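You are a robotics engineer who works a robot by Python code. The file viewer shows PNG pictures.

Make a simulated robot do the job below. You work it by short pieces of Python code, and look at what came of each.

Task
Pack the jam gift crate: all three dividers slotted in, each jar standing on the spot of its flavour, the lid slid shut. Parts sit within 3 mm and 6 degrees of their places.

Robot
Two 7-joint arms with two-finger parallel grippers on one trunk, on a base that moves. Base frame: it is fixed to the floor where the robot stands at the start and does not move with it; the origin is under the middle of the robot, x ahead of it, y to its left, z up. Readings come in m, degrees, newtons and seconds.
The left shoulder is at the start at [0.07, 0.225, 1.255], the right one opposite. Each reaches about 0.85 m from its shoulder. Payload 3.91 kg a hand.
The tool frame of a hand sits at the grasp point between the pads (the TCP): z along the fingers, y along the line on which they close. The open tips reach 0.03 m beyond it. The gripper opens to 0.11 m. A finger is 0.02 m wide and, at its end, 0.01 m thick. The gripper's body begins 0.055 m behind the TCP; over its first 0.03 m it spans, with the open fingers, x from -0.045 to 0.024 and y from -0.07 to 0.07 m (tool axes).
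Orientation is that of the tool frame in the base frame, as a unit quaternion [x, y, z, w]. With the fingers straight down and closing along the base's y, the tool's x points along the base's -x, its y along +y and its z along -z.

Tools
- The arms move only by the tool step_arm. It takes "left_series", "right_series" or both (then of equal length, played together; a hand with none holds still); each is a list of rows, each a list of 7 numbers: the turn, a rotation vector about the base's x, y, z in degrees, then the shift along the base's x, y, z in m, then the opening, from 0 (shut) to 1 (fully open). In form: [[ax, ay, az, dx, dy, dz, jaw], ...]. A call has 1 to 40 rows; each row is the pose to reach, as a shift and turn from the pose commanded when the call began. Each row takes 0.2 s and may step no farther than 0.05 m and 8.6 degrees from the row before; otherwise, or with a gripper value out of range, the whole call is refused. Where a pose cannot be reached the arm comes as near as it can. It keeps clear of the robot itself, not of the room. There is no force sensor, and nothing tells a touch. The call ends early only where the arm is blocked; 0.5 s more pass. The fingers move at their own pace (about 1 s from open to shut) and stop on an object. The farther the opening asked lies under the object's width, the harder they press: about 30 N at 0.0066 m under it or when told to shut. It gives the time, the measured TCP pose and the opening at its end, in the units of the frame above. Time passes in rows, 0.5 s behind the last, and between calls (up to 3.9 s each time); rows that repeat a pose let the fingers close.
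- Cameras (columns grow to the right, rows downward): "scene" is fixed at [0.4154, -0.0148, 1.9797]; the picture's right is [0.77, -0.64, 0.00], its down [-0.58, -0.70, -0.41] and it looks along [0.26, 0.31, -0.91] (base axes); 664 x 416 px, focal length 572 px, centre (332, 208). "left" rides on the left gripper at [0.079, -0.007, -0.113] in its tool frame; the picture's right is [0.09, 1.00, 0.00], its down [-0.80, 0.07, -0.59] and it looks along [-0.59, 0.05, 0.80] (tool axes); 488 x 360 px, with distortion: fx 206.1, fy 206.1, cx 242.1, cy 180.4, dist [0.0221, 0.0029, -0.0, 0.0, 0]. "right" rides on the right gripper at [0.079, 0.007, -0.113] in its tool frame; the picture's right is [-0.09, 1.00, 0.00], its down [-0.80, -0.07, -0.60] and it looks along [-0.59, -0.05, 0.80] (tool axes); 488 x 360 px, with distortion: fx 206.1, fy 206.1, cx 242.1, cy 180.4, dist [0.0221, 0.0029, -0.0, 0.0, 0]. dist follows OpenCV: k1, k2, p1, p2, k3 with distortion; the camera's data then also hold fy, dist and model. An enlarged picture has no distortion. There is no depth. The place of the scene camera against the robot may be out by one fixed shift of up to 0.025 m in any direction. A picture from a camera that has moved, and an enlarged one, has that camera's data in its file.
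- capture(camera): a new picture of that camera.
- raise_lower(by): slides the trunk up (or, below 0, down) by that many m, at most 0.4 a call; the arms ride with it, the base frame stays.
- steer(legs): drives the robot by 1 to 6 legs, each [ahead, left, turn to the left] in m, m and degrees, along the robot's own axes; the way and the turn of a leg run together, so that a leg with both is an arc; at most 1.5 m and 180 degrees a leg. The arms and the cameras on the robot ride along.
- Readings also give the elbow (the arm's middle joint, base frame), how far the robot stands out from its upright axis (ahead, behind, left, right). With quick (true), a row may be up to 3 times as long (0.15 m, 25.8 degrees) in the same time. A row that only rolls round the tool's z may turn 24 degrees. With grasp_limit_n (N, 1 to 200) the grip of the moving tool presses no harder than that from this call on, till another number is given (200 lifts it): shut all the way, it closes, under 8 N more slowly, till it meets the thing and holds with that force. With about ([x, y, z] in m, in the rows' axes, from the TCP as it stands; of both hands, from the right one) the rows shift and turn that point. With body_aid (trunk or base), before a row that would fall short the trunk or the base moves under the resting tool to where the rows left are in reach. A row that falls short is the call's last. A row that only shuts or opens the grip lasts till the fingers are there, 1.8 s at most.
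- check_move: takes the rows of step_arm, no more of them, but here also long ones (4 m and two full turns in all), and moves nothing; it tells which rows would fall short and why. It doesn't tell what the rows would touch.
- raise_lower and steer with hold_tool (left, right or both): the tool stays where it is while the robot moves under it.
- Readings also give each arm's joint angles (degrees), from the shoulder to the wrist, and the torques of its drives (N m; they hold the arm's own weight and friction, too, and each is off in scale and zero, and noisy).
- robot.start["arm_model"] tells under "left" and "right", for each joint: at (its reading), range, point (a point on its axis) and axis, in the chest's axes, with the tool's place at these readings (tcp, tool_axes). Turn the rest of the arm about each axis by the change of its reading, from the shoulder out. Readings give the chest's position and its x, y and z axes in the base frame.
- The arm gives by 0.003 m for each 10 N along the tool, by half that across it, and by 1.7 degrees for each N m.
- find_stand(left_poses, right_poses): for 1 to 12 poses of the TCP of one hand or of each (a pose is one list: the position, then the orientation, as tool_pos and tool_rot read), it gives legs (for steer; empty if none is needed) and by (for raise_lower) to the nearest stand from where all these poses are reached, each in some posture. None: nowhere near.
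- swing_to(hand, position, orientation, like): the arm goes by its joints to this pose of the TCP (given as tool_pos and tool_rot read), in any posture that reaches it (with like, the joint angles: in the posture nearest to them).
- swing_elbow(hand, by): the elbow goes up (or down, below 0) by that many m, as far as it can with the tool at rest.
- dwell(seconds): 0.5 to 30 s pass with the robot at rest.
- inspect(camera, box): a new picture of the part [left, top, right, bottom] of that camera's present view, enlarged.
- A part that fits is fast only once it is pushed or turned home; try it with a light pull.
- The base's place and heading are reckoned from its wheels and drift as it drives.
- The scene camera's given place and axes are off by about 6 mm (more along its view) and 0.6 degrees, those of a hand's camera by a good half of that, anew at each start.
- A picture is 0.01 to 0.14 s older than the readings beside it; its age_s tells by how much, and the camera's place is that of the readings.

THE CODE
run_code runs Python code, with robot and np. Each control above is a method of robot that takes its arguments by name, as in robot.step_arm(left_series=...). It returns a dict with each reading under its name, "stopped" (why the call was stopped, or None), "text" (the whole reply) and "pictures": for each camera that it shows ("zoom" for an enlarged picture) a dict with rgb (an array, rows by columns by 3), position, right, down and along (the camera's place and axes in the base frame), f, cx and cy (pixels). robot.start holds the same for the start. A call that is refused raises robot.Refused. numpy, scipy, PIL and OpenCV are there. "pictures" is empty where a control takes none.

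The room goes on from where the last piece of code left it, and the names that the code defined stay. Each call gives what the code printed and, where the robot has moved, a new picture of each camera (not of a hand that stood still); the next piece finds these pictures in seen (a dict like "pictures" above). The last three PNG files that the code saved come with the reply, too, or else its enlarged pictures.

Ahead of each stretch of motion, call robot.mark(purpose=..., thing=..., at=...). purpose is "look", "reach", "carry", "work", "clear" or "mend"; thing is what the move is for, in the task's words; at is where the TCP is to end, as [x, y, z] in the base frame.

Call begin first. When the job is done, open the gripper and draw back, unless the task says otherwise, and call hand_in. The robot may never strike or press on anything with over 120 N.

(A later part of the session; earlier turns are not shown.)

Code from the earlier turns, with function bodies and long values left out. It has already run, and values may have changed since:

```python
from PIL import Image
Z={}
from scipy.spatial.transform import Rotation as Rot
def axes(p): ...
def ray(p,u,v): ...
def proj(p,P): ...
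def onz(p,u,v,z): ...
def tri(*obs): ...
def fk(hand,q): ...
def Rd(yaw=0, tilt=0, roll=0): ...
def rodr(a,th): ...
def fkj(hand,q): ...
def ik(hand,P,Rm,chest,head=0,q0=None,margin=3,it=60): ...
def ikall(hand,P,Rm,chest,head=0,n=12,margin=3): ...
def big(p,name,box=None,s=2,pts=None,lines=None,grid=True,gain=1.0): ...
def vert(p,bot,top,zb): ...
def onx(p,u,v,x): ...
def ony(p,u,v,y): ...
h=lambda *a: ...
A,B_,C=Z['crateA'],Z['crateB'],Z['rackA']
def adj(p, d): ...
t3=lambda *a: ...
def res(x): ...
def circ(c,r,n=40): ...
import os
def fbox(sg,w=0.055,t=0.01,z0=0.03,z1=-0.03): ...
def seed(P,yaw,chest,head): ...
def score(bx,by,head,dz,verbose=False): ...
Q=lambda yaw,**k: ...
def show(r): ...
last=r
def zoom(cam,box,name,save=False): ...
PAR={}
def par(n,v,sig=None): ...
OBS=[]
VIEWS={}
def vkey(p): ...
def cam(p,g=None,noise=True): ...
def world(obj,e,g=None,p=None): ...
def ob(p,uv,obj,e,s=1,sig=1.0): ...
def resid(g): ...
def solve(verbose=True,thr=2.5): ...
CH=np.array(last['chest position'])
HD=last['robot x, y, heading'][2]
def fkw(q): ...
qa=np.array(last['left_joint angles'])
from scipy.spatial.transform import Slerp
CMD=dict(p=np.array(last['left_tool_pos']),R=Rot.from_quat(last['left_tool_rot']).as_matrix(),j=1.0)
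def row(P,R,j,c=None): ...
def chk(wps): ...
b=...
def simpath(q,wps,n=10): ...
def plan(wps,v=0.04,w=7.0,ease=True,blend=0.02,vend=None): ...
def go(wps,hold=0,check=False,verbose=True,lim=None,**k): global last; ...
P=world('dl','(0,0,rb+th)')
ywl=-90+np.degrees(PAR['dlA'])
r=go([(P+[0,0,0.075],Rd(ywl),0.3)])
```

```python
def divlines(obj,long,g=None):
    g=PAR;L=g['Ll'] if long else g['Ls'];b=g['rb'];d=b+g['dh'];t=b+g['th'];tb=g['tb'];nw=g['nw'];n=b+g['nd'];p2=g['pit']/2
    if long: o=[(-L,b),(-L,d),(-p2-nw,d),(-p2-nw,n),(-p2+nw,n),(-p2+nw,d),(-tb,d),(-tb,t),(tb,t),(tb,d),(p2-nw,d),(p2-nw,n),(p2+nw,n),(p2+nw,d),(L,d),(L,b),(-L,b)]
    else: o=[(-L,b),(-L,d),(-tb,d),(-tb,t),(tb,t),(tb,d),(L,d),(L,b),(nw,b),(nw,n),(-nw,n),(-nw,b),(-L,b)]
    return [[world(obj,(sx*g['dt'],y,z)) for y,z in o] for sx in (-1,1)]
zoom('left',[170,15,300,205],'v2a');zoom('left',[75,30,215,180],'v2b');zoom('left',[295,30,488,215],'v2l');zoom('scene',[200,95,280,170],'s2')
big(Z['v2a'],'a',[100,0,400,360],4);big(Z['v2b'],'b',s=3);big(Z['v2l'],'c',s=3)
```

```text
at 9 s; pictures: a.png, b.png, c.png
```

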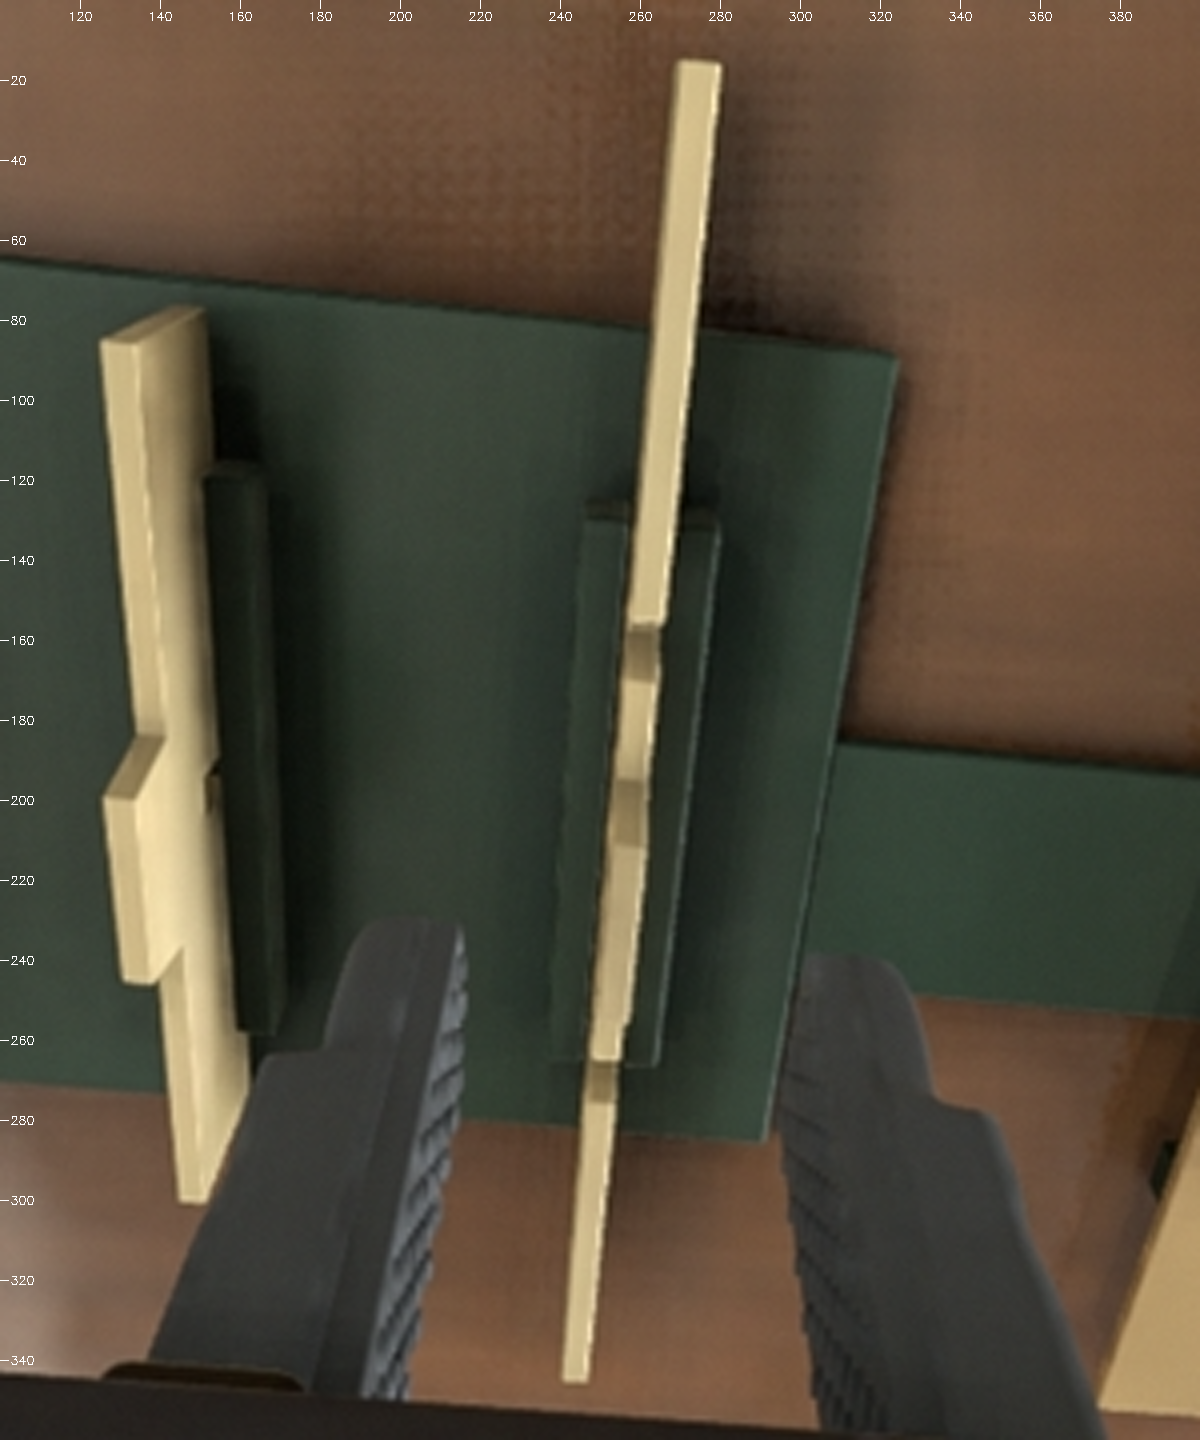

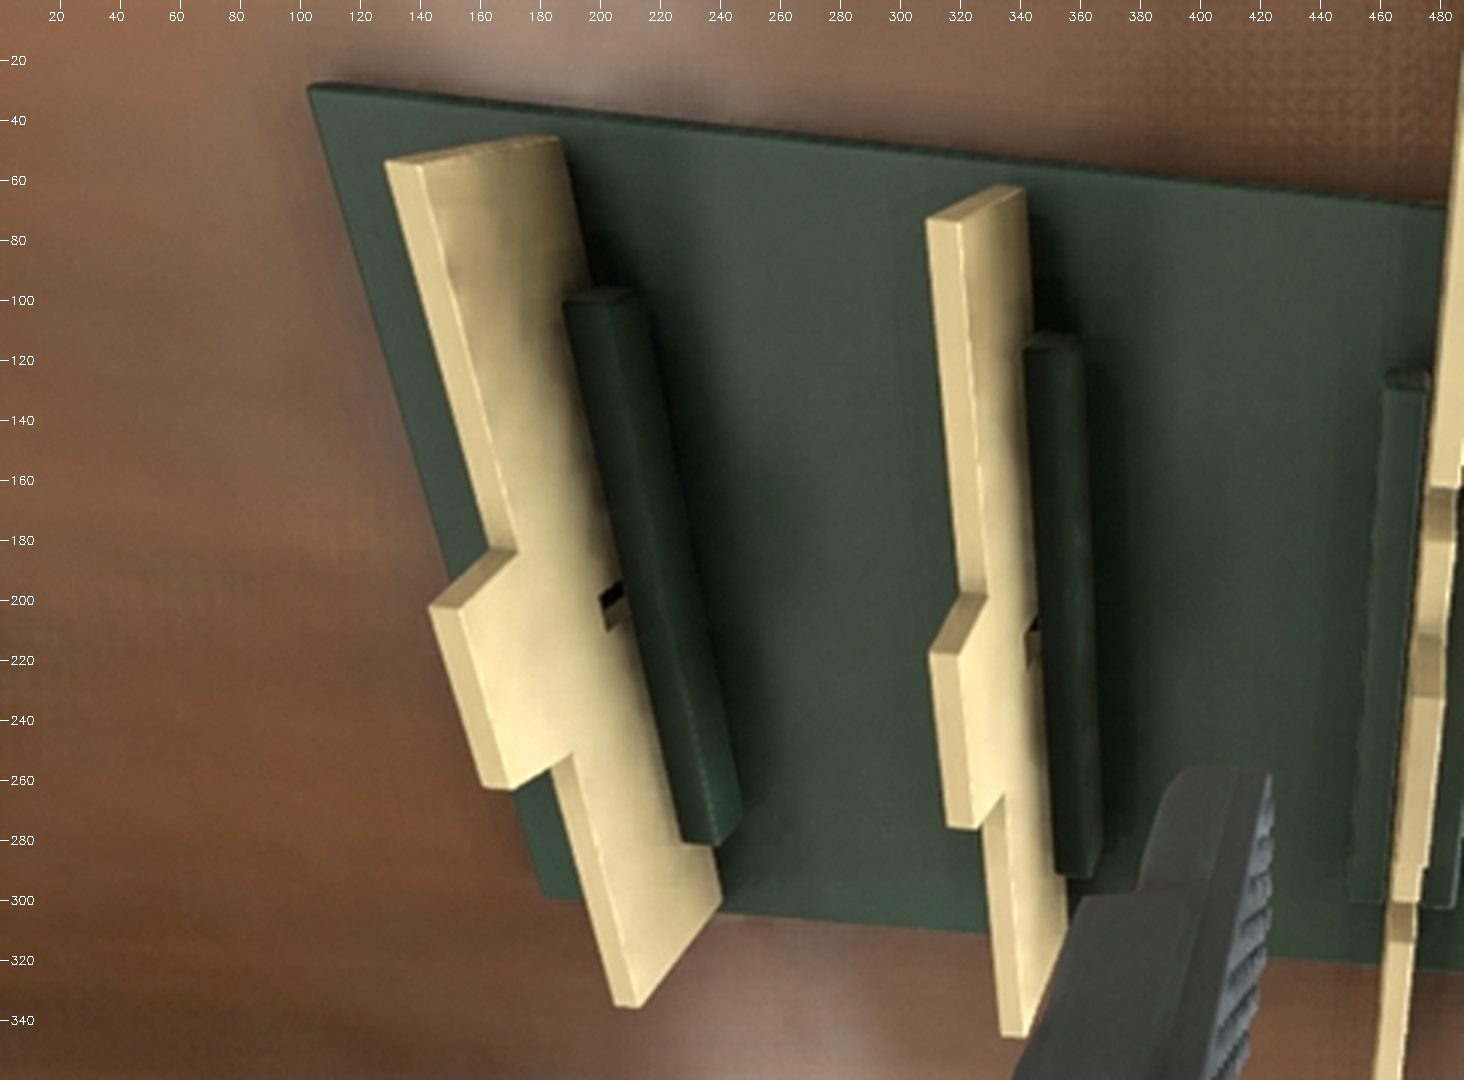

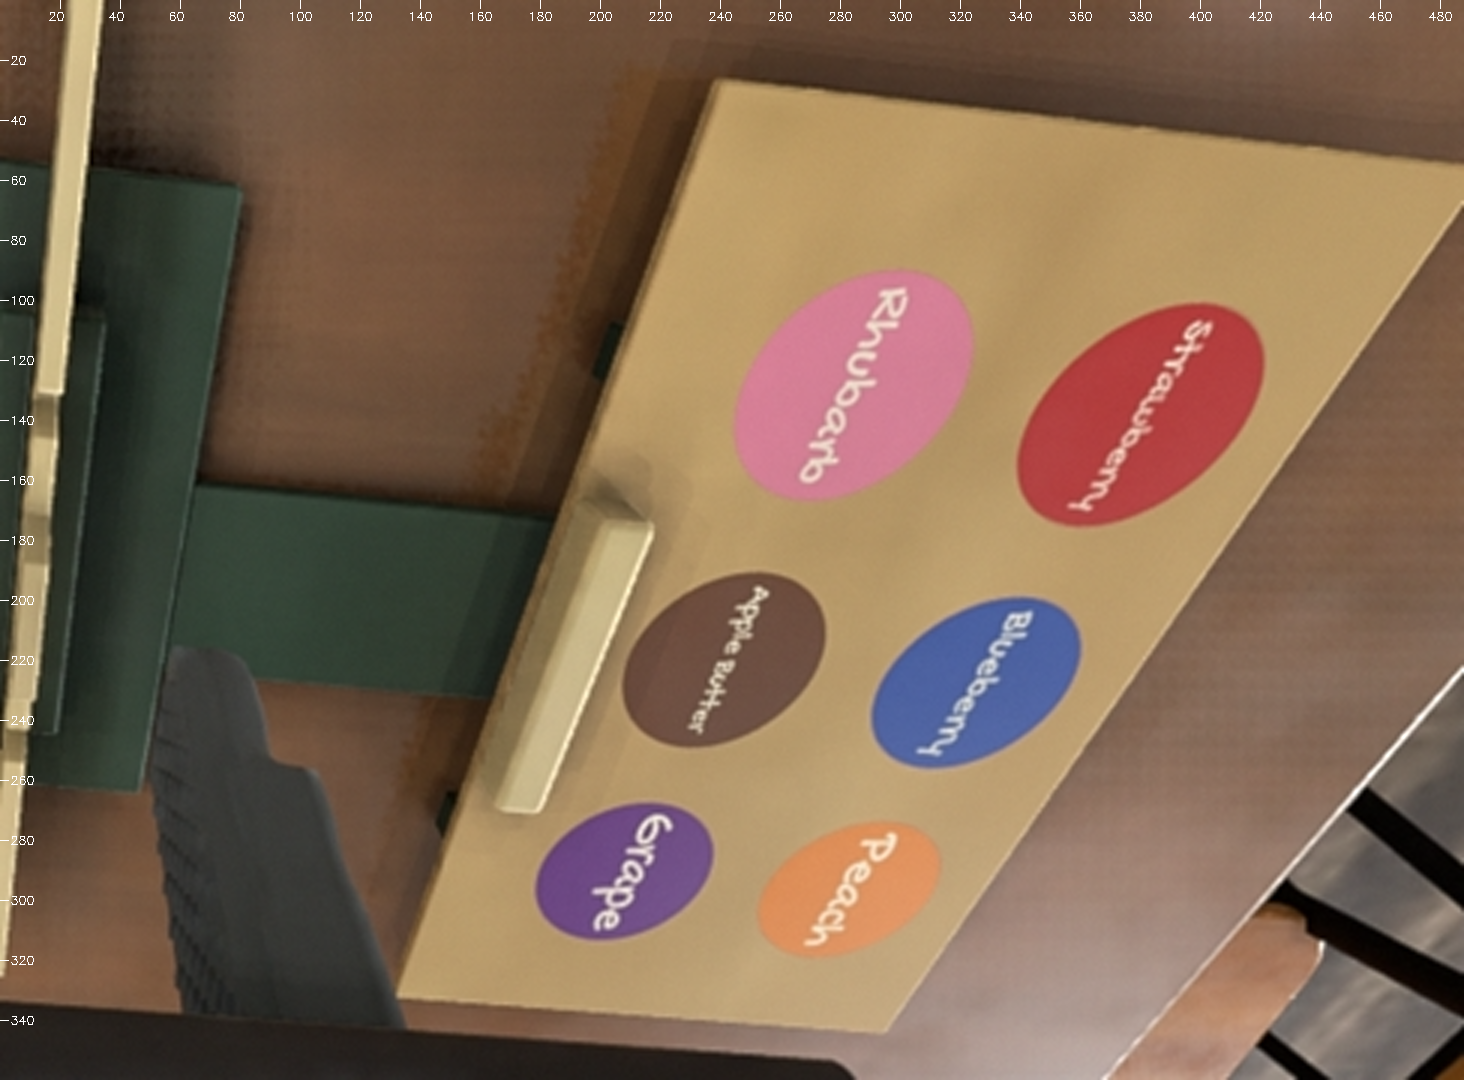

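```python
for uv,e in [((677,60),'(-dt,Ll,rb+dh)'),((722,63),'(dt,Ll,rb+dh)'),((563,1382),'(-dt,-Ll,rb+dh)'),((589,1383),'(dt,-Ll,rb+dh)'),((630,623),'(-dt,pit/2+nw,rb+dh)'),((665,625),'(dt,pit/2+nw,rb+dh)'),((623,680),'(-dt,pit/2-nw,rb+dh)'),((658,682),'(dt,pit/2-nw,rb+dh)'),((608,845),'(-dt,tb,rb+th)'),((646,847),'(dt,tb,rb+th)'),((590,1060),'(-dt,-pit/2+nw,rb+dh)'),((620,1061),'(dt,-pit/2+nw,rb+dh)'),((584,1102),'(-dt,-pit/2-nw,rb+dh)'),((615,1103),'(dt,-pit/2-nw,rb+dh)')]:
    ob('v2a',(uv[0]+400,uv[1]),'dl',e,4,0.6)
for uv,e in [((926,218),'(-dt,Ls,rb+dh)'),((960,223),'(dt,Ls,rb+dh)'),((1025,187),'(dt,Ls,rb)'),((928,651),'(-dt,tb,rb+th)'),((961,654),'(dt,tb,rb+th)'),((987,595),'(dt,tb,rb+dh)'),((947,827),'(-dt,-tb,rb+th)'),((978,829),'(dt,-tb,rb+th)'),((1002,1037),'(-dt,-Ls,rb+dh)'),((1027,1038),'(dt,-Ls,rb+dh)')]: ob('v2b',uv,'d1',e,3,0.6)
for uv,e in [((384,160),'(-dt,Ls,rb+dh)'),((420,165),'(dt,Ls,rb+dh)'),((559,137),'(dt,Ls,rb)'),((428,605),'(-dt,tb,rb+th)'),((462,608),'(dt,tb,rb+th)'),((518,552),'(dt,tb,rb+dh)'),((483,788),'(-dt,-tb,rb+th)'),((513,791),'(dt,-tb,rb+th)'),((615,1006),'(-dt,-Ls,rb+dh)'),((641,1008),'(dt,-Ls,rb+dh)'),((723,902),'(dt,-Ls,rb)'),((598,596),'(dt,nw,rb+nd)'),((607,632),'(dt,-nw,rb+nd)')]: ob('v2b',uv,'d2',e,3,0.6)
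par('lX',.868,.05);par('lY',.66,.05);par('lA',0.01,.05);par('lW',.061,.003);par('lL',.093,.003);par('lz',.018,.01);par('lt',.004,.002);par('h0',-.058,.005);par('h1',-.048,.005);par('hy',.025,.003);par('hz',.012,.005)
for uv,e in [((721,80),'(-lW,lL,lz)'),((403,996),'(-lW,-lL,lz)'),((886,1032),'(lW,-lL,lz)'),((614,518),'(h0,hy,lz+hz)'),((655,523),'(h1,hy,lz+hz)'),((497,809),'(h0,-hy,lz+hz)'),((539,813),'(h1,-hy,lz+hz)')]: ob('v2l',uv,'l',e,3,0.8)
for uv,e in [((318,46),'(lW,lL,lz)'),((148,158),'(-lW,lL,lz)'),((353.5,376.5),'(-lW,-lL,lz)'),((524,254),'(lW,-lL,lz)')]: ob('lid',uv,'l',e,1,1)
for uv,e in [((998,772),'(-lW,-lL,lz)'),((1000,781),'(-lW,-lL,lz-lt)'),((292,22),'(-lW,lL,lz)'),((519,220),'(h0,hy,lz+hz)'),((564,190),'(h1,hy,lz+hz)'),((745,457),'(h0,-hy,lz+hz)'),((790,428),'(h1,-hy,lz+hz)'),((754,503),'(h0,-hy,lz)'),((796,472),'(h1,-hy,lz)')]: ob('lidh',uv,'l',e,2,1.5)
solve()
def tips(p,w=None):
    w=p['gw']/2 if w is None else w;Rt=Rot.from_quat(last['left_tool_rot']).as_matrix();pt=np.array(last['left_tool_pos']);c=lambda x,y,z:pt+Rt@np.array([x,y,z])
    return [[c(-.0097,s*w,0),c(-.0097,s*w,.03),c(.0097,s*w,.03),c(.0097,s*w,0)] for s in (-1,1)]+[[c(-.0097,s*w,.03),c(-.0097,s*(w+.008),.03)] for s in (-1,1)]
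big(cam(Z['s2']),'a',[150,0,560,416],3,lines=divlines('dl',1)+tips(None,last['left_grip_width']/2),gain=1.4)
big(cam(Z['v2a']),'b',[100,0,400,360],3,lines=divlines('dl',1)+divlines('d1',0)+tips(Z['v2a']))
```

```text
rms 0.98 [(1, 'c', '(-W,-L,hg)', [1.4, -2.6]), (53, 'c', '(-W+sb,-L+tw,ht)', [-1.1, 2.8]), (122, 'd1', '(dt,tb,rb+dh)', [2.4, 8.2]), (132, 'd2', '(dt,tb,rb+dh)', [3.5, 8.0]), (139, 'd2', '(dt,-nw,rb+nd)', [0.4, 2.6]), (141, 'l', '(-lW,-lL,lz)', [-2.7, -0.1]), (143, 'l', '(h0,hy,lz+hz)', [-2.7, 1.0])]
W=63.6(0.3) L=97.6(0.4) tw=9.6(0.2) hw=39.1(0.6) hl=74.1(0.6) hg=81.0(0.6) ht=85.8(0.6) gd=5.1(0.3) sb=14.4(0.2) hf=5.0(0.6) tf=5.2(0.3) pit=59.9(0.3) z0=797.3(2.1) cX=930.3(1.3) cY=177.8(1.3) cA=11.4(2.0) m0=-1.5(0.5) m3=5.7(1.8) s0=8.8(2.9) s3=3.4(1.6) m1=0.7(0.4) m4=5.9(1.8) s1=-2.7(2.6) s4=-5.5(2.1) m2=-2.3(0.9) m5=-2.9(2.0) s2=6.8(2.8) s5=6.3(2.0) fw=9.7(0.1) fz=30.0(0.3) fo=0.0(0.3) jh=64.0(0.9) strawX=499.6(1.2) strawY=218.0(1.4) blueX=674.2(1.1) blueY=104.2(1.5) peachX=749.8(1.1) peachY=435.8(1.2) rhubX=746.9(1.1) rhubY=312.9(1.3) appleX=641.9(1.1) appleY=317.4(1.3) grapeX=773.0(1.0) grapeY=178.2(1.2) Ll=87.1(0.3) Ls=57.0(0.2) dt=2.0(0.0) rb=6.2(1.5) dh=33.8(0.3) th=49.7(0.3) tb=12.1(0.1) nw=3.2(0.1) nd=17.4(0.4) dlX=704.4(0.5) dlY=664.5(0.6) dlA=14.0(2.4) d1X=644.5(0.5) d1Y=663.9(0.6) d1A=14.5(2.6) d2X=584.5(0.6) d2Y=663.1(0.7) d2A=13.5(2.5) lX=862.0(0.7) lY=656.9(0.7) lA=15.3(2.4) lW=60.8(0.3) lL=92.0(0.3) lz=19.3(1.6) lt=3.6(0.9) h0=-60.2(0.4) h1=-51.7(0.3) hy=29.4(0.2) hz=13.5(0.5)
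at 9 s; pictures: a.png, b.png
```

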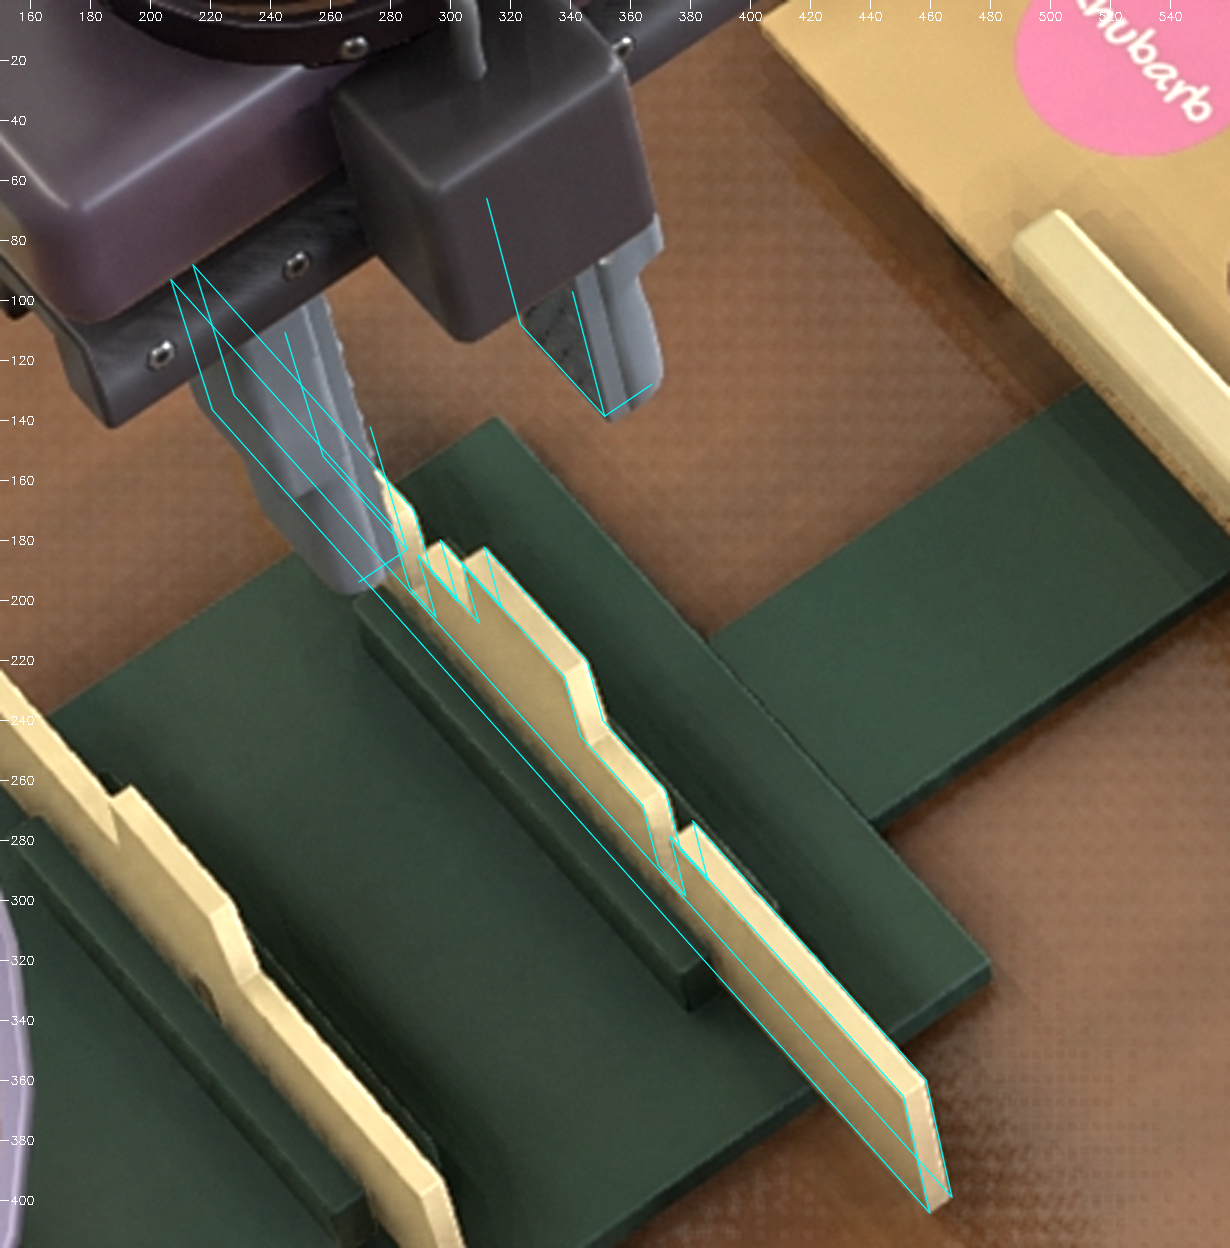

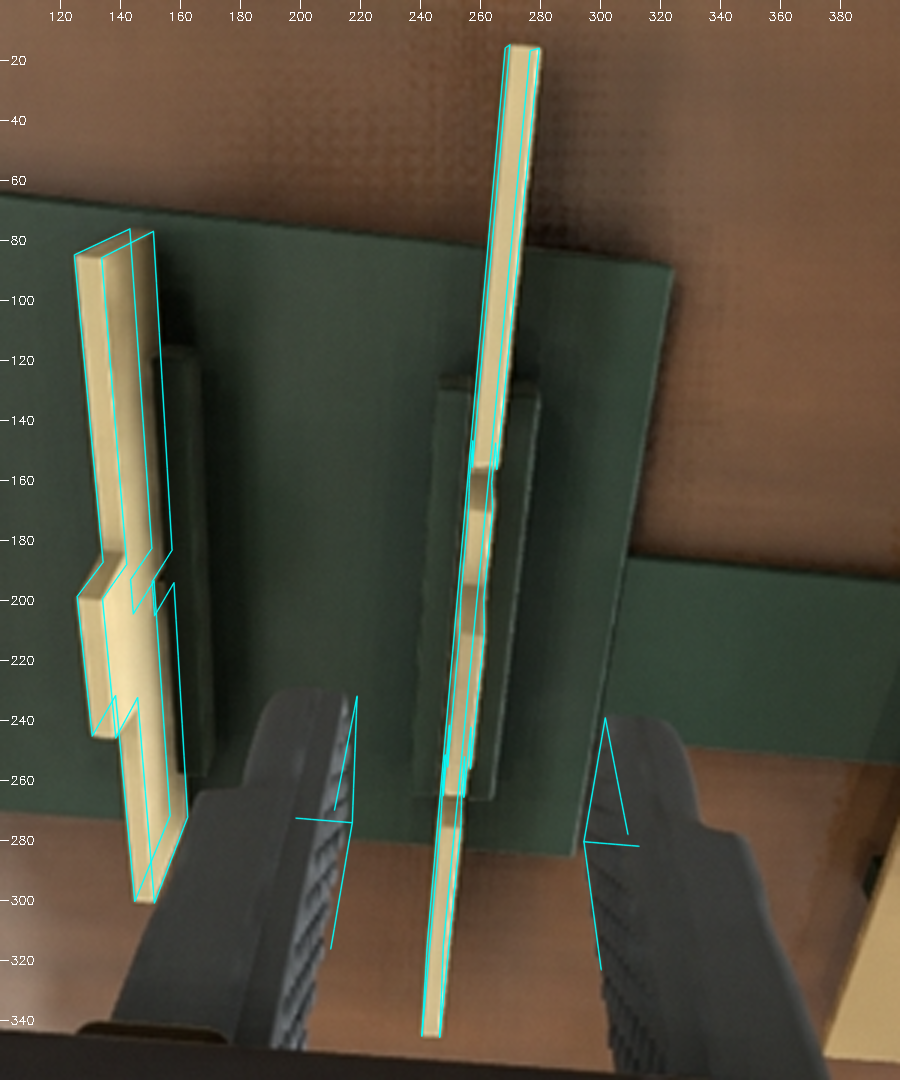

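```python
OBS[:]=[o for o in OBS if o[3].co_filename!='(dt,tb,rb+dh)']
def zoom(cam_,box,name):
    r=robot.inspect(camera=cam_,box=[int(round(b)) for b in box]);p=dict(r['pictures']['zoom']);p['cam']=cam_
    p['tp']=np.array(last['left_tool_pos']);p['tq']=np.array(last['left_tool_rot']);p['gw']=last['left_grip_width'];Z[name]=p
    return p
Z['s2'].update(tp=np.array(last['left_tool_pos']),tq=np.array(last['left_tool_rot']),gw=last['left_grip_width'])
ob('s2',(606+450,419),'tool','(-fw,0.01655,fz)',3,1.5)
solve()
def off(): return np.array(last['left_tool_pos'])-CMD['p']
P=world('dl','(0,0,rb+th)');ywl=-90+np.degrees(PAR['dlA']);T=P+[0,0,0.010]-off();print(P,T,ywl)
r=go([(T+[0,0,0.03],Rd(ywl),0.3),(T,Rd(ywl),0.25)],v=0.025)
def grip(j,n=1,lim=None):
    global last
    kw={} if lim is None else dict(grasp_limit_n=lim)
    last=robot.step_arm(left_series=[[0,0,0,0,0,0,j]]*n,**kw);CMD['j']=j
    print('t',last['time'],'grip',last['left_grip_width'],last['left_tool_pos'],last['stopped'],last['left_joint torques']);return last
zoom('left',[170,0,310,205],'v3a')
big(cam(Z['v3a']),'b',[100,0,400,360],3,lines=divlines('dl',1)+tips(Z['v3a']))
```

```text
rms 0.7 [(1, 'c', '(-W,-L,hg)', [1.4, -2.6]), (53, 'c', '(-W+sb,-L+tw,ht)', [-1.1, 2.8]), (137, 'd2', '(dt,-nw,rb+nd)', [0.5, 2.9]), (139, 'l', '(-lW,-lL,lz)', [-2.7, -0.1]), (141, 'l', '(h0,hy,lz+hz)', [-2.7, 1.0])]
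W=63.6(0.3) L=97.6(0.4) tw=9.6(0.2) hw=39.0(0.6) hl=74.1(0.6) hg=80.9(0.6) ht=85.8(0.6) gd=5.1(0.3) sb=14.4(0.2) hf=5.0(0.6) tf=5.2(0.3) pit=59.9(0.3) z0=797.7(1.8) cX=930.2(1.2) cY=178.0(1.2) cA=11.4(2.0) m0=-1.4(0.4) m3=5.7(1.8) s0=8.8(2.9) s3=3.5(1.6) m1=0.7(0.4) m4=5.9(1.8) s1=-2.5(2.5) s4=-5.5(2.1) m2=-2.5(0.6) m5=-2.8(2.0) s2=6.7(2.8) s5=6.3(1.9) fw=9.7(0.1) fz=30.0(0.3) fo=0.1(0.2) jh=64.0(0.9) strawX=499.6(1.2) strawY=218.2(1.2) blueX=674.1(1.1) blueY=104.5(1.4) peachX=749.7(1.1) peachY=435.9(1.1) rhubX=746.8(1.1) rhubY=313.1(1.1) appleX=641.8(1.0) appleY=317.6(1.1) grapeX=772.9(0.9) grapeY=178.4(1.1) Ll=87.0(0.3) Ls=57.0(0.2) dt=2.0(0.0) rb=6.1(1.5) dh=33.8(0.3) th=49.6(0.3) tb=12.0(0.1) nw=3.2(0.1) nd=17.5(0.4) dlX=704.4(0.4) dlY=664.7(0.4) dlA=13.9(2.4) d1X=644.5(0.4) d1Y=664.0(0.4) d1A=14.4(2.6) d2X=584.5(0.5) d2Y=663.2(0.5) d2A=13.2(2.5) lX=862.0(0.6) lY=657.1(0.5) lA=15.3(2.4) lW=60.8(0.3) lL=92.0(0.3) lz=19.2(1.6) lt=3.6(0.9) h0=-60.2(0.4) h1=-51.7(0.3) hy=29.4(0.2) hz=13.5(0.5)
[0.7044 0.6647 0.8535] [0.7048 0.6634 0.8647] -89.20374251697007
t 10.9 n 5 pos [0.7044, 0.6667, 0.8658] err mm [-0.4  3.3  1.1] rot err [-0.33  0.16  0.01] grip 0.0272 
 q [49.6, 118.5, -133.4, 103.4, -9.2, 5.0, 35.4] tau [-4.72, 10.42, 1.28, -0.69, -0.13, -0.06, -0.15] chest [0.2575, 0.3356, 1.3336]
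at 11 s; pictures: scene, left, b.png
```

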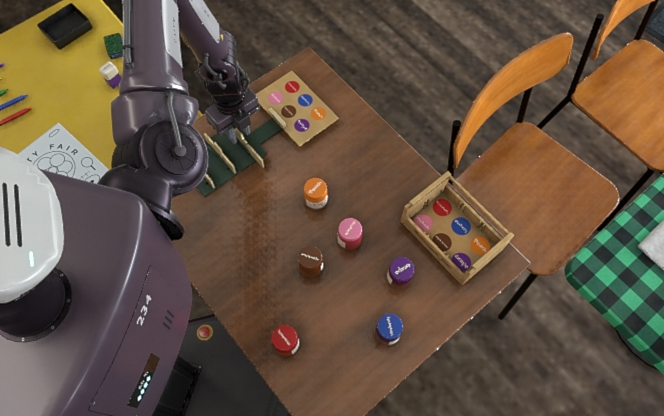

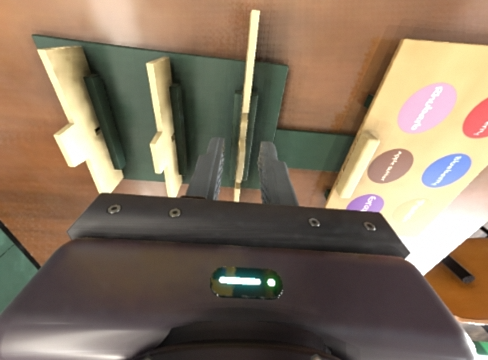

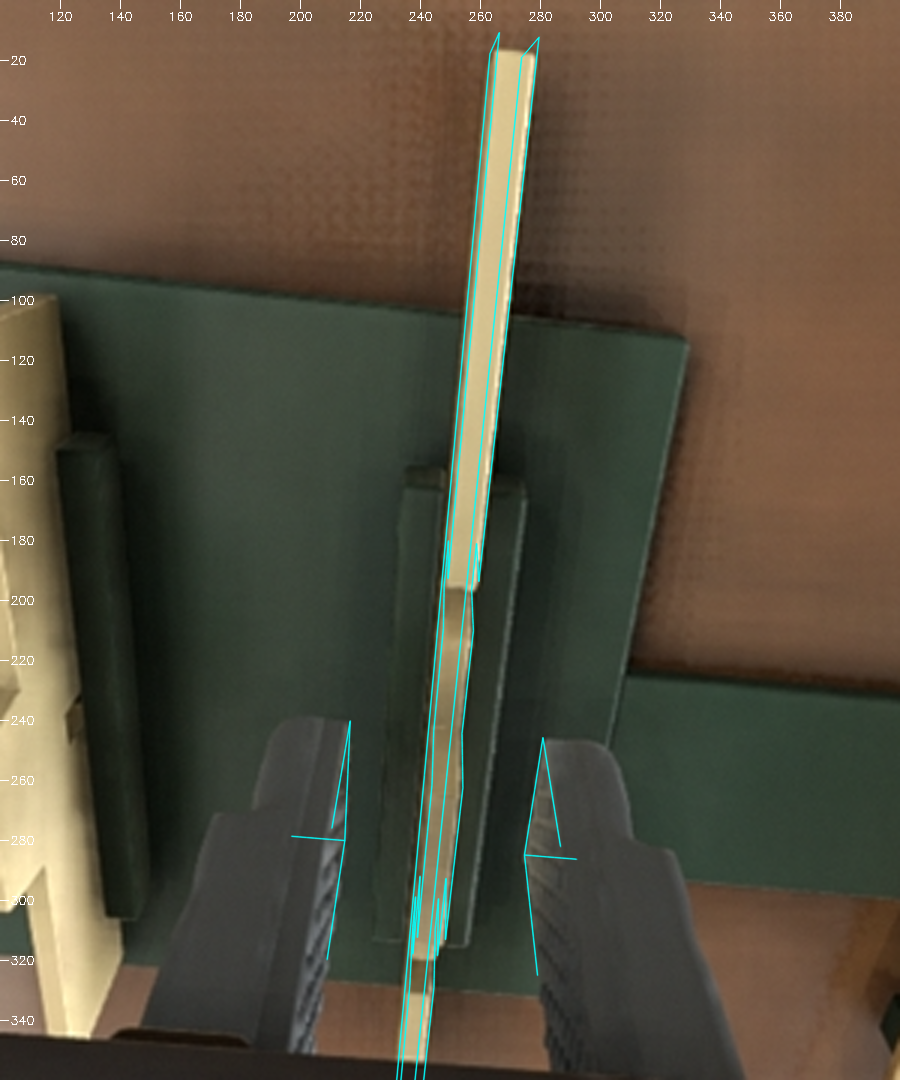

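```python
zoom('left',[200,0,300,75],'v3n');zoom('left',[190,130,300,210],'v3f');zoom('left',[30,30,200,200],'v3b')
r=grip(0.0)
zoom('left',[200,0,300,75],'v4n');zoom('left',[190,130,300,210],'v4f')
def pair(ps,name,s=2,**k):
    ims=[]
    for p in ps:
        big(p,'_t',s=s,**k);ims.append(np.array(Image.open('_t.png')))
    os.remove('_t.png');Image.fromarray(np.concatenate(ims,1)).save(name+'.png')
pair([Z['v3n'],Z['v4n']],'a');pair([Z['v3f'],Z['v4f']],'b',gain=1.3);big(Z['v3b'],'c',s=3)
```

```text
t 11.9 grip 0.0028 [0.7045, 0.6666, 0.8655] None [-3.92, 9.94, 1.01, -0.92, -0.05, -0.09, -0.13]
at 12 s; pictures: scene, left, a.png, b.png, c.png
```

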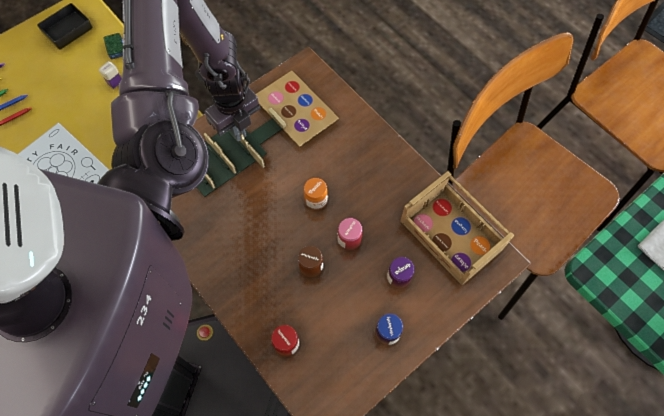

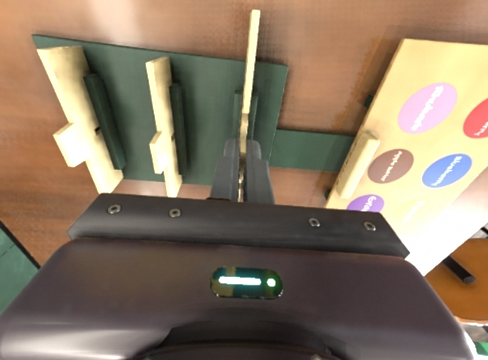

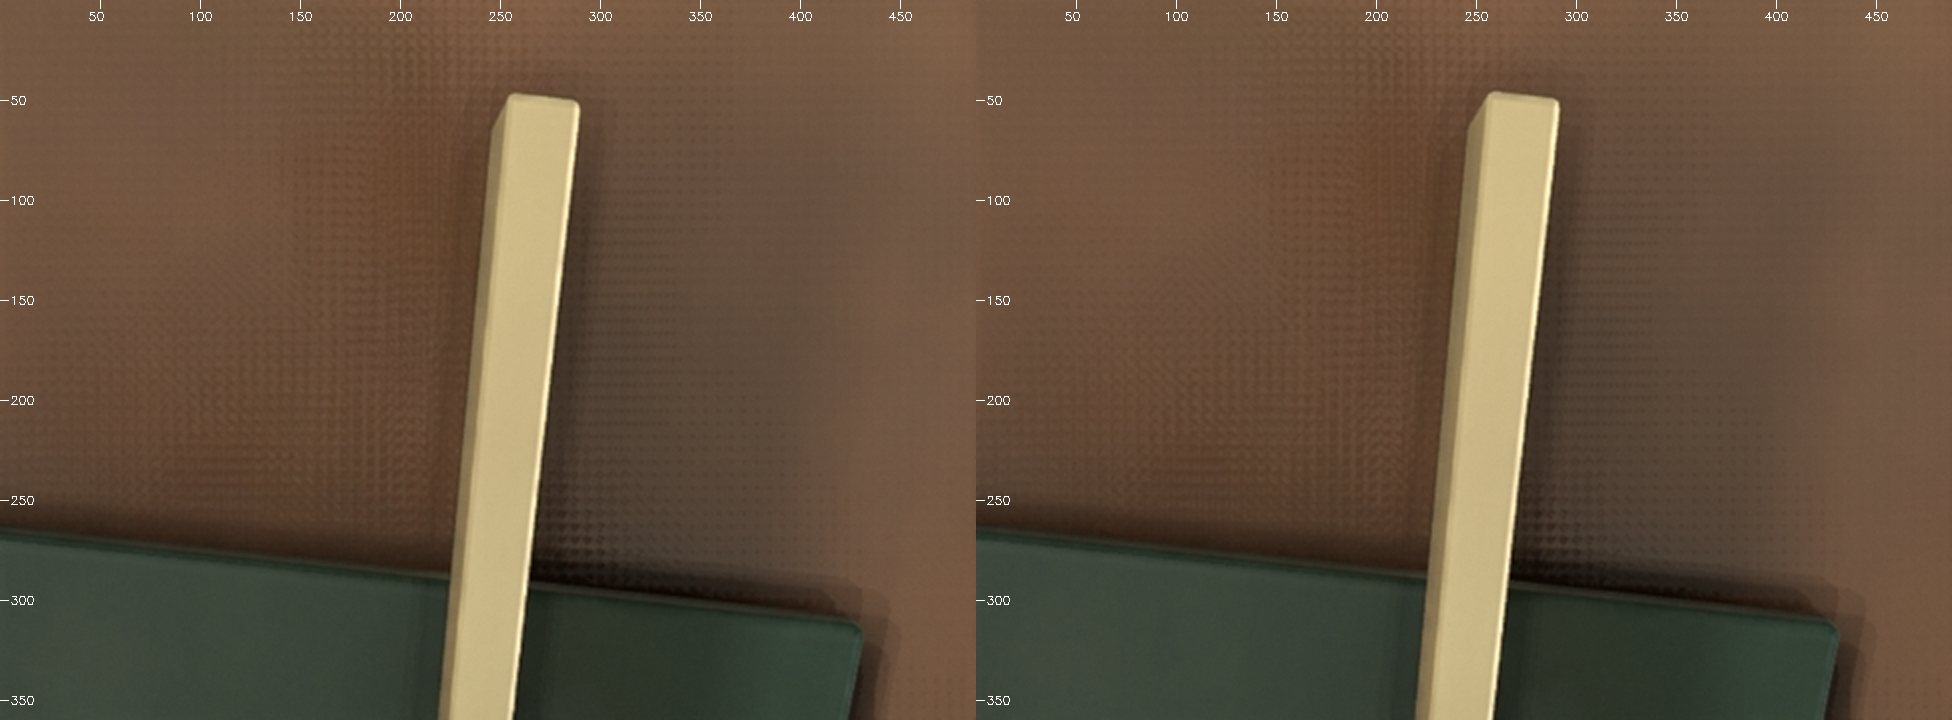

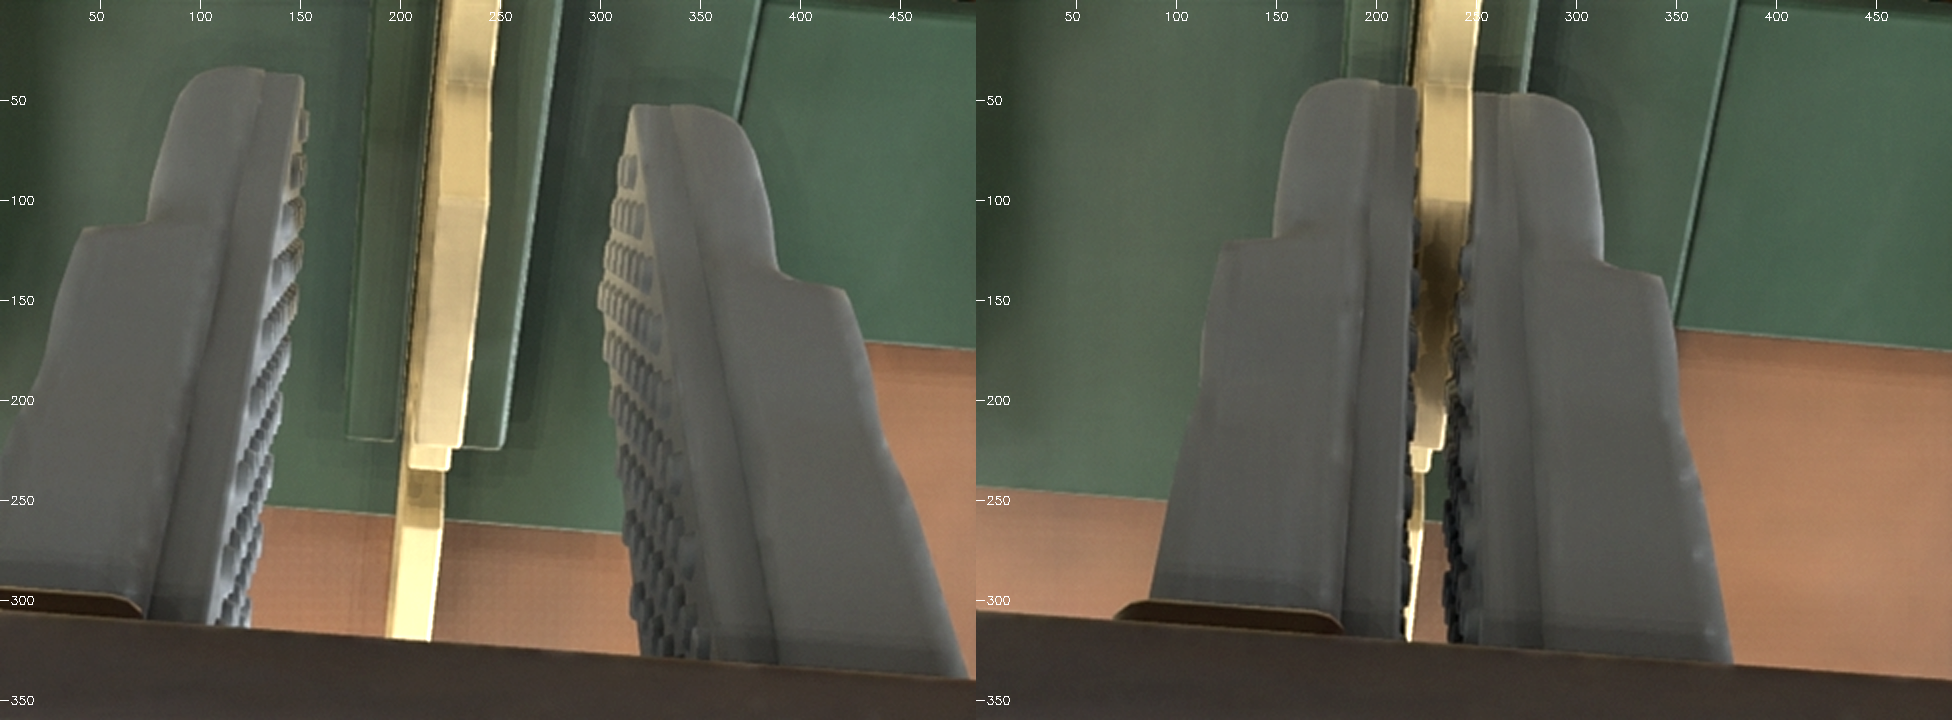

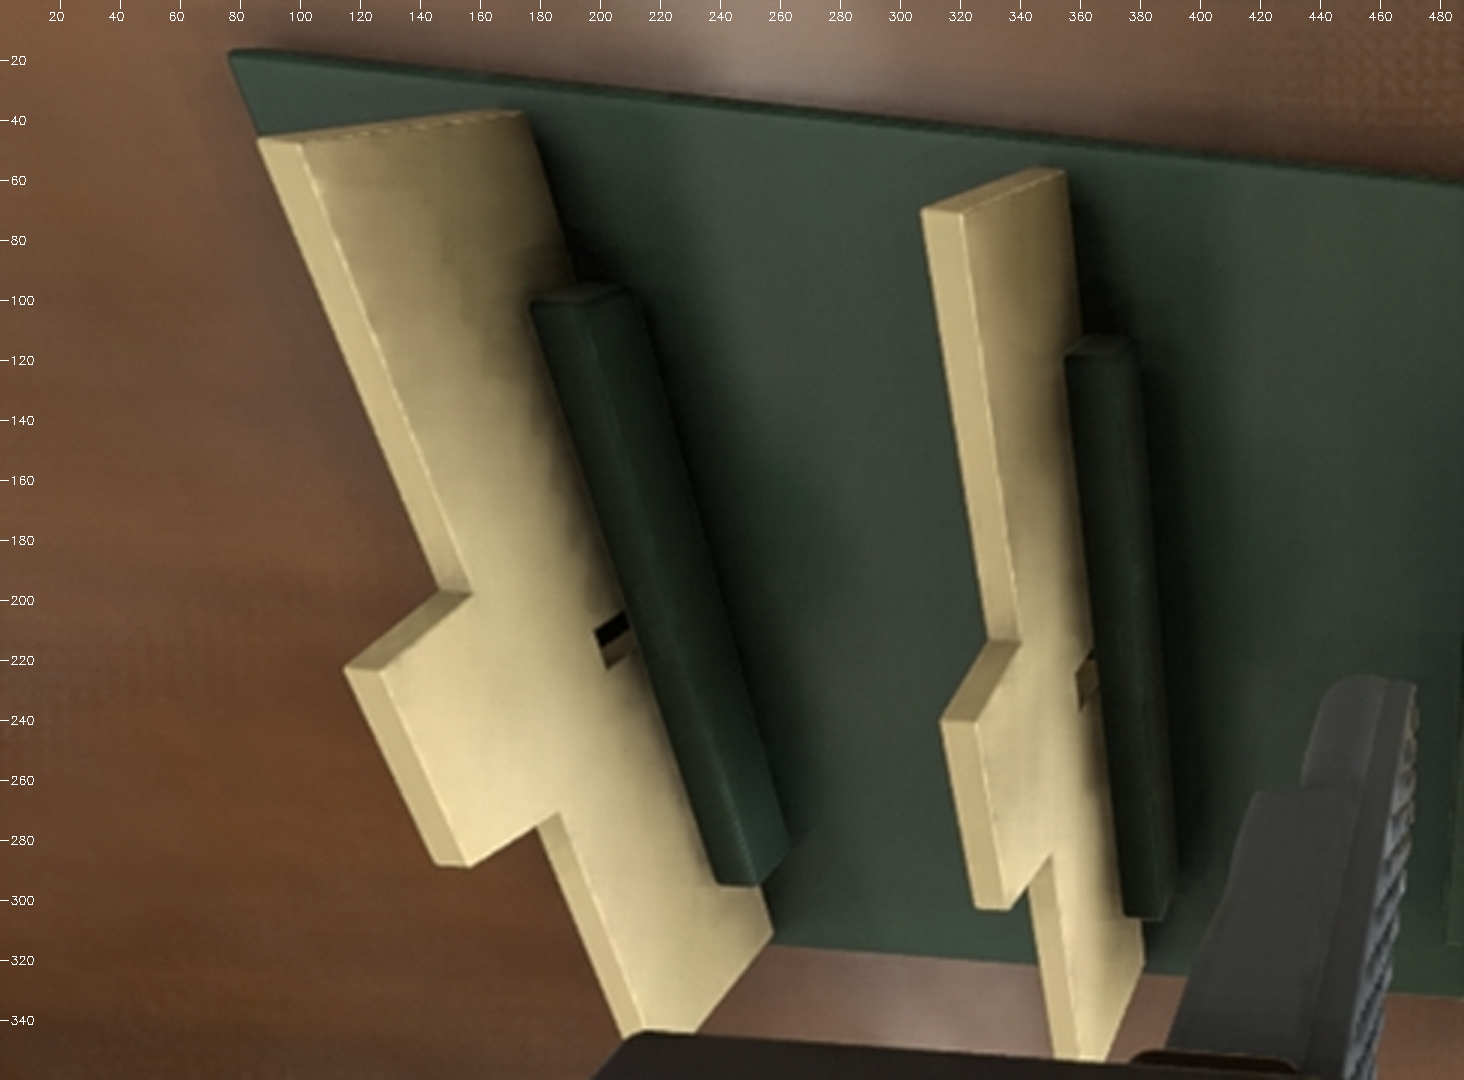

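```python
for uv,e in [((510,92),'(-dt,Ll,rb+dh)'),((581,100),'(dt,Ll,rb+dh)')]: ob('v3n',uv,'dl',e,2,1.2)
for uv,e in [((438,200),'(-dt,tb,rb+th)'),((489,205),'(dt,tb,rb+th)'),((416,444),'(-dt,-tb,rb+th)'),((461,448),'(dt,-tb,rb+th)'),((409,468),'(-dt,-pit/2+nw,rb+dh)'),((450,471),'(dt,-pit/2+nw,rb+dh)'),((402,526),'(-dt,-pit/2-nw,rb+dh)'),((441,529),'(dt,-pit/2-nw,rb+dh)')]: ob('v3f',uv,'dl',e,2,1.2)
for uv,e in [((920,209),'(-dt,Ls,rb+dh)'),((964,212),'(dt,Ls,rb+dh)'),((1066,170),'(dt,Ls,rb)'),((940,720),'(-dt,tb,rb+th)'),((978,723),'(dt,tb,rb+th)'),((976,908),'(-dt,-tb,rb+th)'),((1010,910),'(dt,-tb,rb+th)'),((1145,962),'(dt,-Ls,rb)')]: ob('v3b',uv,'d1',e,3,0.7)
for uv,e in [((257,138),'(-dt,Ls,rb+dh)'),((301,143),'(dt,Ls,rb+dh)'),((525,112),'(dt,Ls,rb)'),((342,667),'(-dt,tb,rb+th)'),((381,671),'(dt,tb,rb+th)'),((436,865),'(-dt,-tb,rb+th)'),((470,868),'(dt,-tb,rb+th)'),((774,934),'(dt,-Ls,rb)')]: ob('v3b',uv,'d2',e,3,0.7)
par('fb',0.0006,0.0005)
ob('v3f',(304,74),'tool','(fw,-0.0136-fb,fz)',2,1.5);ob('v3f',(633,104),'tool','(fw,0.0136+fb,fz)',2,1.5)
solve()
def toolpose(p):
    k=tuple(np.round(np.r_[p['position'],p['along']],4));R=Rot.from_quat(p['tq']).as_matrix();t=p['tp']
    if k not in VIEWS: return t,R
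    d=np.array([PAR[VIEWS[k]+str(i)] for i in range(6)]);Rn=Rot.from_rotvec(d[3:]).as_matrix();c=np.array(p['position'])
    return c+d[:3]+Rn@(t-c),Rn@R
for k,v in VIEWS.items(): print(v,np.array([PAR[v+str(i)] for i in range(6)])*1000)
def inhand(p,obj,e):
    t,R=toolpose(p);return R.T@(world(obj,e)-t),R.T@rodr([0,0,1],PAR.get(obj+'A',0))
H=inhand(Z['v3f'],'dl','(0,0,rb)');print(H)
def tool_for(H,P,Ro):
    R=Ro@H[1].T;return np.array(P)-R@H[0],R
Rc=rodr([0,0,1],PAR['cA']);T,R=tool_for(H,world('c','(0,0,hf)'),Rc);print(T,Rot.from_matrix(R@Rd(-90).T).as_rotvec(degrees=True))
robot.mark(purpose='carry',thing='long divider',at=T.tolist())
p0=CMD['p'].copy();up=0.098
wps=[(p0+[0,0,0.03],CMD['R'],0),(p0+[0.01,-0.02,up],CMD['R'],0),(T+[-0.01,0.03,up],R,0),(T+[0,0,0.092],R,0)]
go(wps,check=True)
```

```text
rms 0.69 [(1, 'c', '(-W,-L,hg)', [1.5, -2.6]), (53, 'c', '(-W+sb,-L+tw,ht)', [-1.1, 2.8]), (137, 'd2', '(dt,-nw,rb+nd)', [0.6, 3.4]), (139, 'l', '(-lW,-lL,lz)', [-2.7, -0.2]), (141, 'l', '(h0,hy,lz+hz)', [-2.7, 1.1])]
W=63.6(0.3) L=97.5(0.3) tw=9.6(0.2) hw=39.0(0.6) hl=74.1(0.6) hg=80.9(0.6) ht=85.8(0.6) gd=5.1(0.3) sb=14.3(0.2) hf=5.1(0.6) tf=5.2(0.3) pit=59.8(0.2) z0=798.4(1.8) cX=929.9(1.2) cY=178.0(1.1) cA=11.6(1.9) m0=-1.1(0.4) m3=6.0(1.5) s0=8.9(2.8) s3=3.2(1.6) m1=0.7(0.3) m4=4.9(1.5) s1=-2.2(2.4) s4=-5.6(2.0) m2=-2.8(0.6) m5=-3.2(1.9) s2=6.5(2.7) s5=6.4(1.8) fw=9.7(0.1) fz=30.0(0.3) fo=0.2(0.2) jh=64.0(0.9) strawX=499.7(1.1) strawY=218.1(1.2) blueX=674.1(1.1) blueY=104.5(1.3) peachX=749.5(1.0) peachY=435.6(1.1) rhubX=746.7(1.1) rhubY=312.9(1.1) appleX=641.8(1.0) appleY=317.3(1.1) grapeX=772.8(0.9) grapeY=178.3(1.0) Ll=87.0(0.2) Ls=57.0(0.2) dt=2.0(0.0) rb=5.9(1.5) dh=33.6(0.2) th=49.6(0.2) tb=11.9(0.1) nw=3.4(0.1) nd=17.4(0.4) dlX=704.3(0.3) dlY=664.2(0.3) dlA=13.4(2.1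) d1X=644.4(0.3) d1Y=663.6(0.4) d1A=14.2(2.3) d2X=584.5(0.4) d2Y=662.8(0.4) d2A=12.7(2.3) lX=861.7(0.5) lY=656.7(0.5) lA=15.6(2.3) lW=60.8(0.3) lL=91.9(0.3) lz=18.9(1.6) lt=3.6(0.9) h0=-60.2(0.4) h1=-51.7(0.3) hy=29.4(0.2) hz=13.5(0.5) fb=0.4(0.2)
v0_ [-0.0732 -0.0281  0.0217  0.3181  0.8598  0.0456]
v1_ [-0.026  -0.506  -0.094  -0.3283 -0.1972 -0.2889]
v2_ [0.119  0.6248 0.1355 0.0703 0.011  0.4362]
(array([-0.0027, -0.0001,  0.0616]), array([[-0.0012,  1.    , -0.0056],
       [ 1.    ,  0.0012, -0.0029],
       [-0.0029, -0.0056, -1.    ]]))
[0.9301 0.1811 0.8651] [-0.32    0.1629  0.7354]
18 every row is in reach
at 12 s; pictures: scene
```

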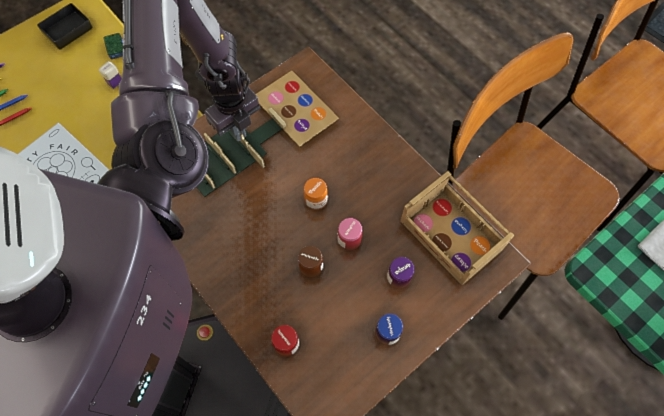

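```python
r=go(wps,hold=1)
def cratelines(g=None):
    ex=['[(-W,{s}*L,0),(-W,{s}*L,hg),(-W+sb,{s}*L,hg),(-W+sb,{s}*L,ht),(W,{s}*L,ht),(W,{s}*(L-tw),ht),(-W+sb,{s}*(L-tw),ht),(-W+sb,{s}*L,ht)]','[(-W,{s}*(L-tw),hw),(-W,{s}*(L-tw),hl),(W,{s}*(L-tw),hl)]','[({s}*W,L-tw,hw),({s}*W,-L+tw,hw),({s}*(W-tf),-L+tw,hw),({s}*(W-tf),L-tw,hw)]']
    out=[[world('c',q) for q in eval(e.format(s=s),{},PAR)] for e in ex for s in (-1,1)]
    out.append([world('c',q) for q in eval('[(W-tf,L-tw,hf),(W-tf,-L+tw,hf),(-W+tf,-L+tw,hf),(-W+tf,L-tw,hf),(W-tf,L-tw,hf)]',{},PAR)])
    return out
zoom('left',[130,0,370,205],'v5a');zoom('scene',[395,150,525,290],'s5')
big(Z['v5a'],'a',s=3,gain=1.2);big(cam(Z['s5']),'b',[100,0,560,416],3,lines=cratelines(),gain=1.2)
```

```text
t 15.9 n 19 pos [0.9307, 0.1806, 0.9572] err mm [ 0.6 -0.5  0.1] rot err [-0.09  0.08 -0.09] grip 0.0028 
 q [66.2, 58.8, -73.0, 63.1, -80.9, -8.8, 57.2] tau [16.02, 4.71, 6.71, 1.23, 0.07, -0.15, -0.19] chest [0.2579, 0.3319, 1.3319]
at 16 s; pictures: scene, left, a.png, b.png
```

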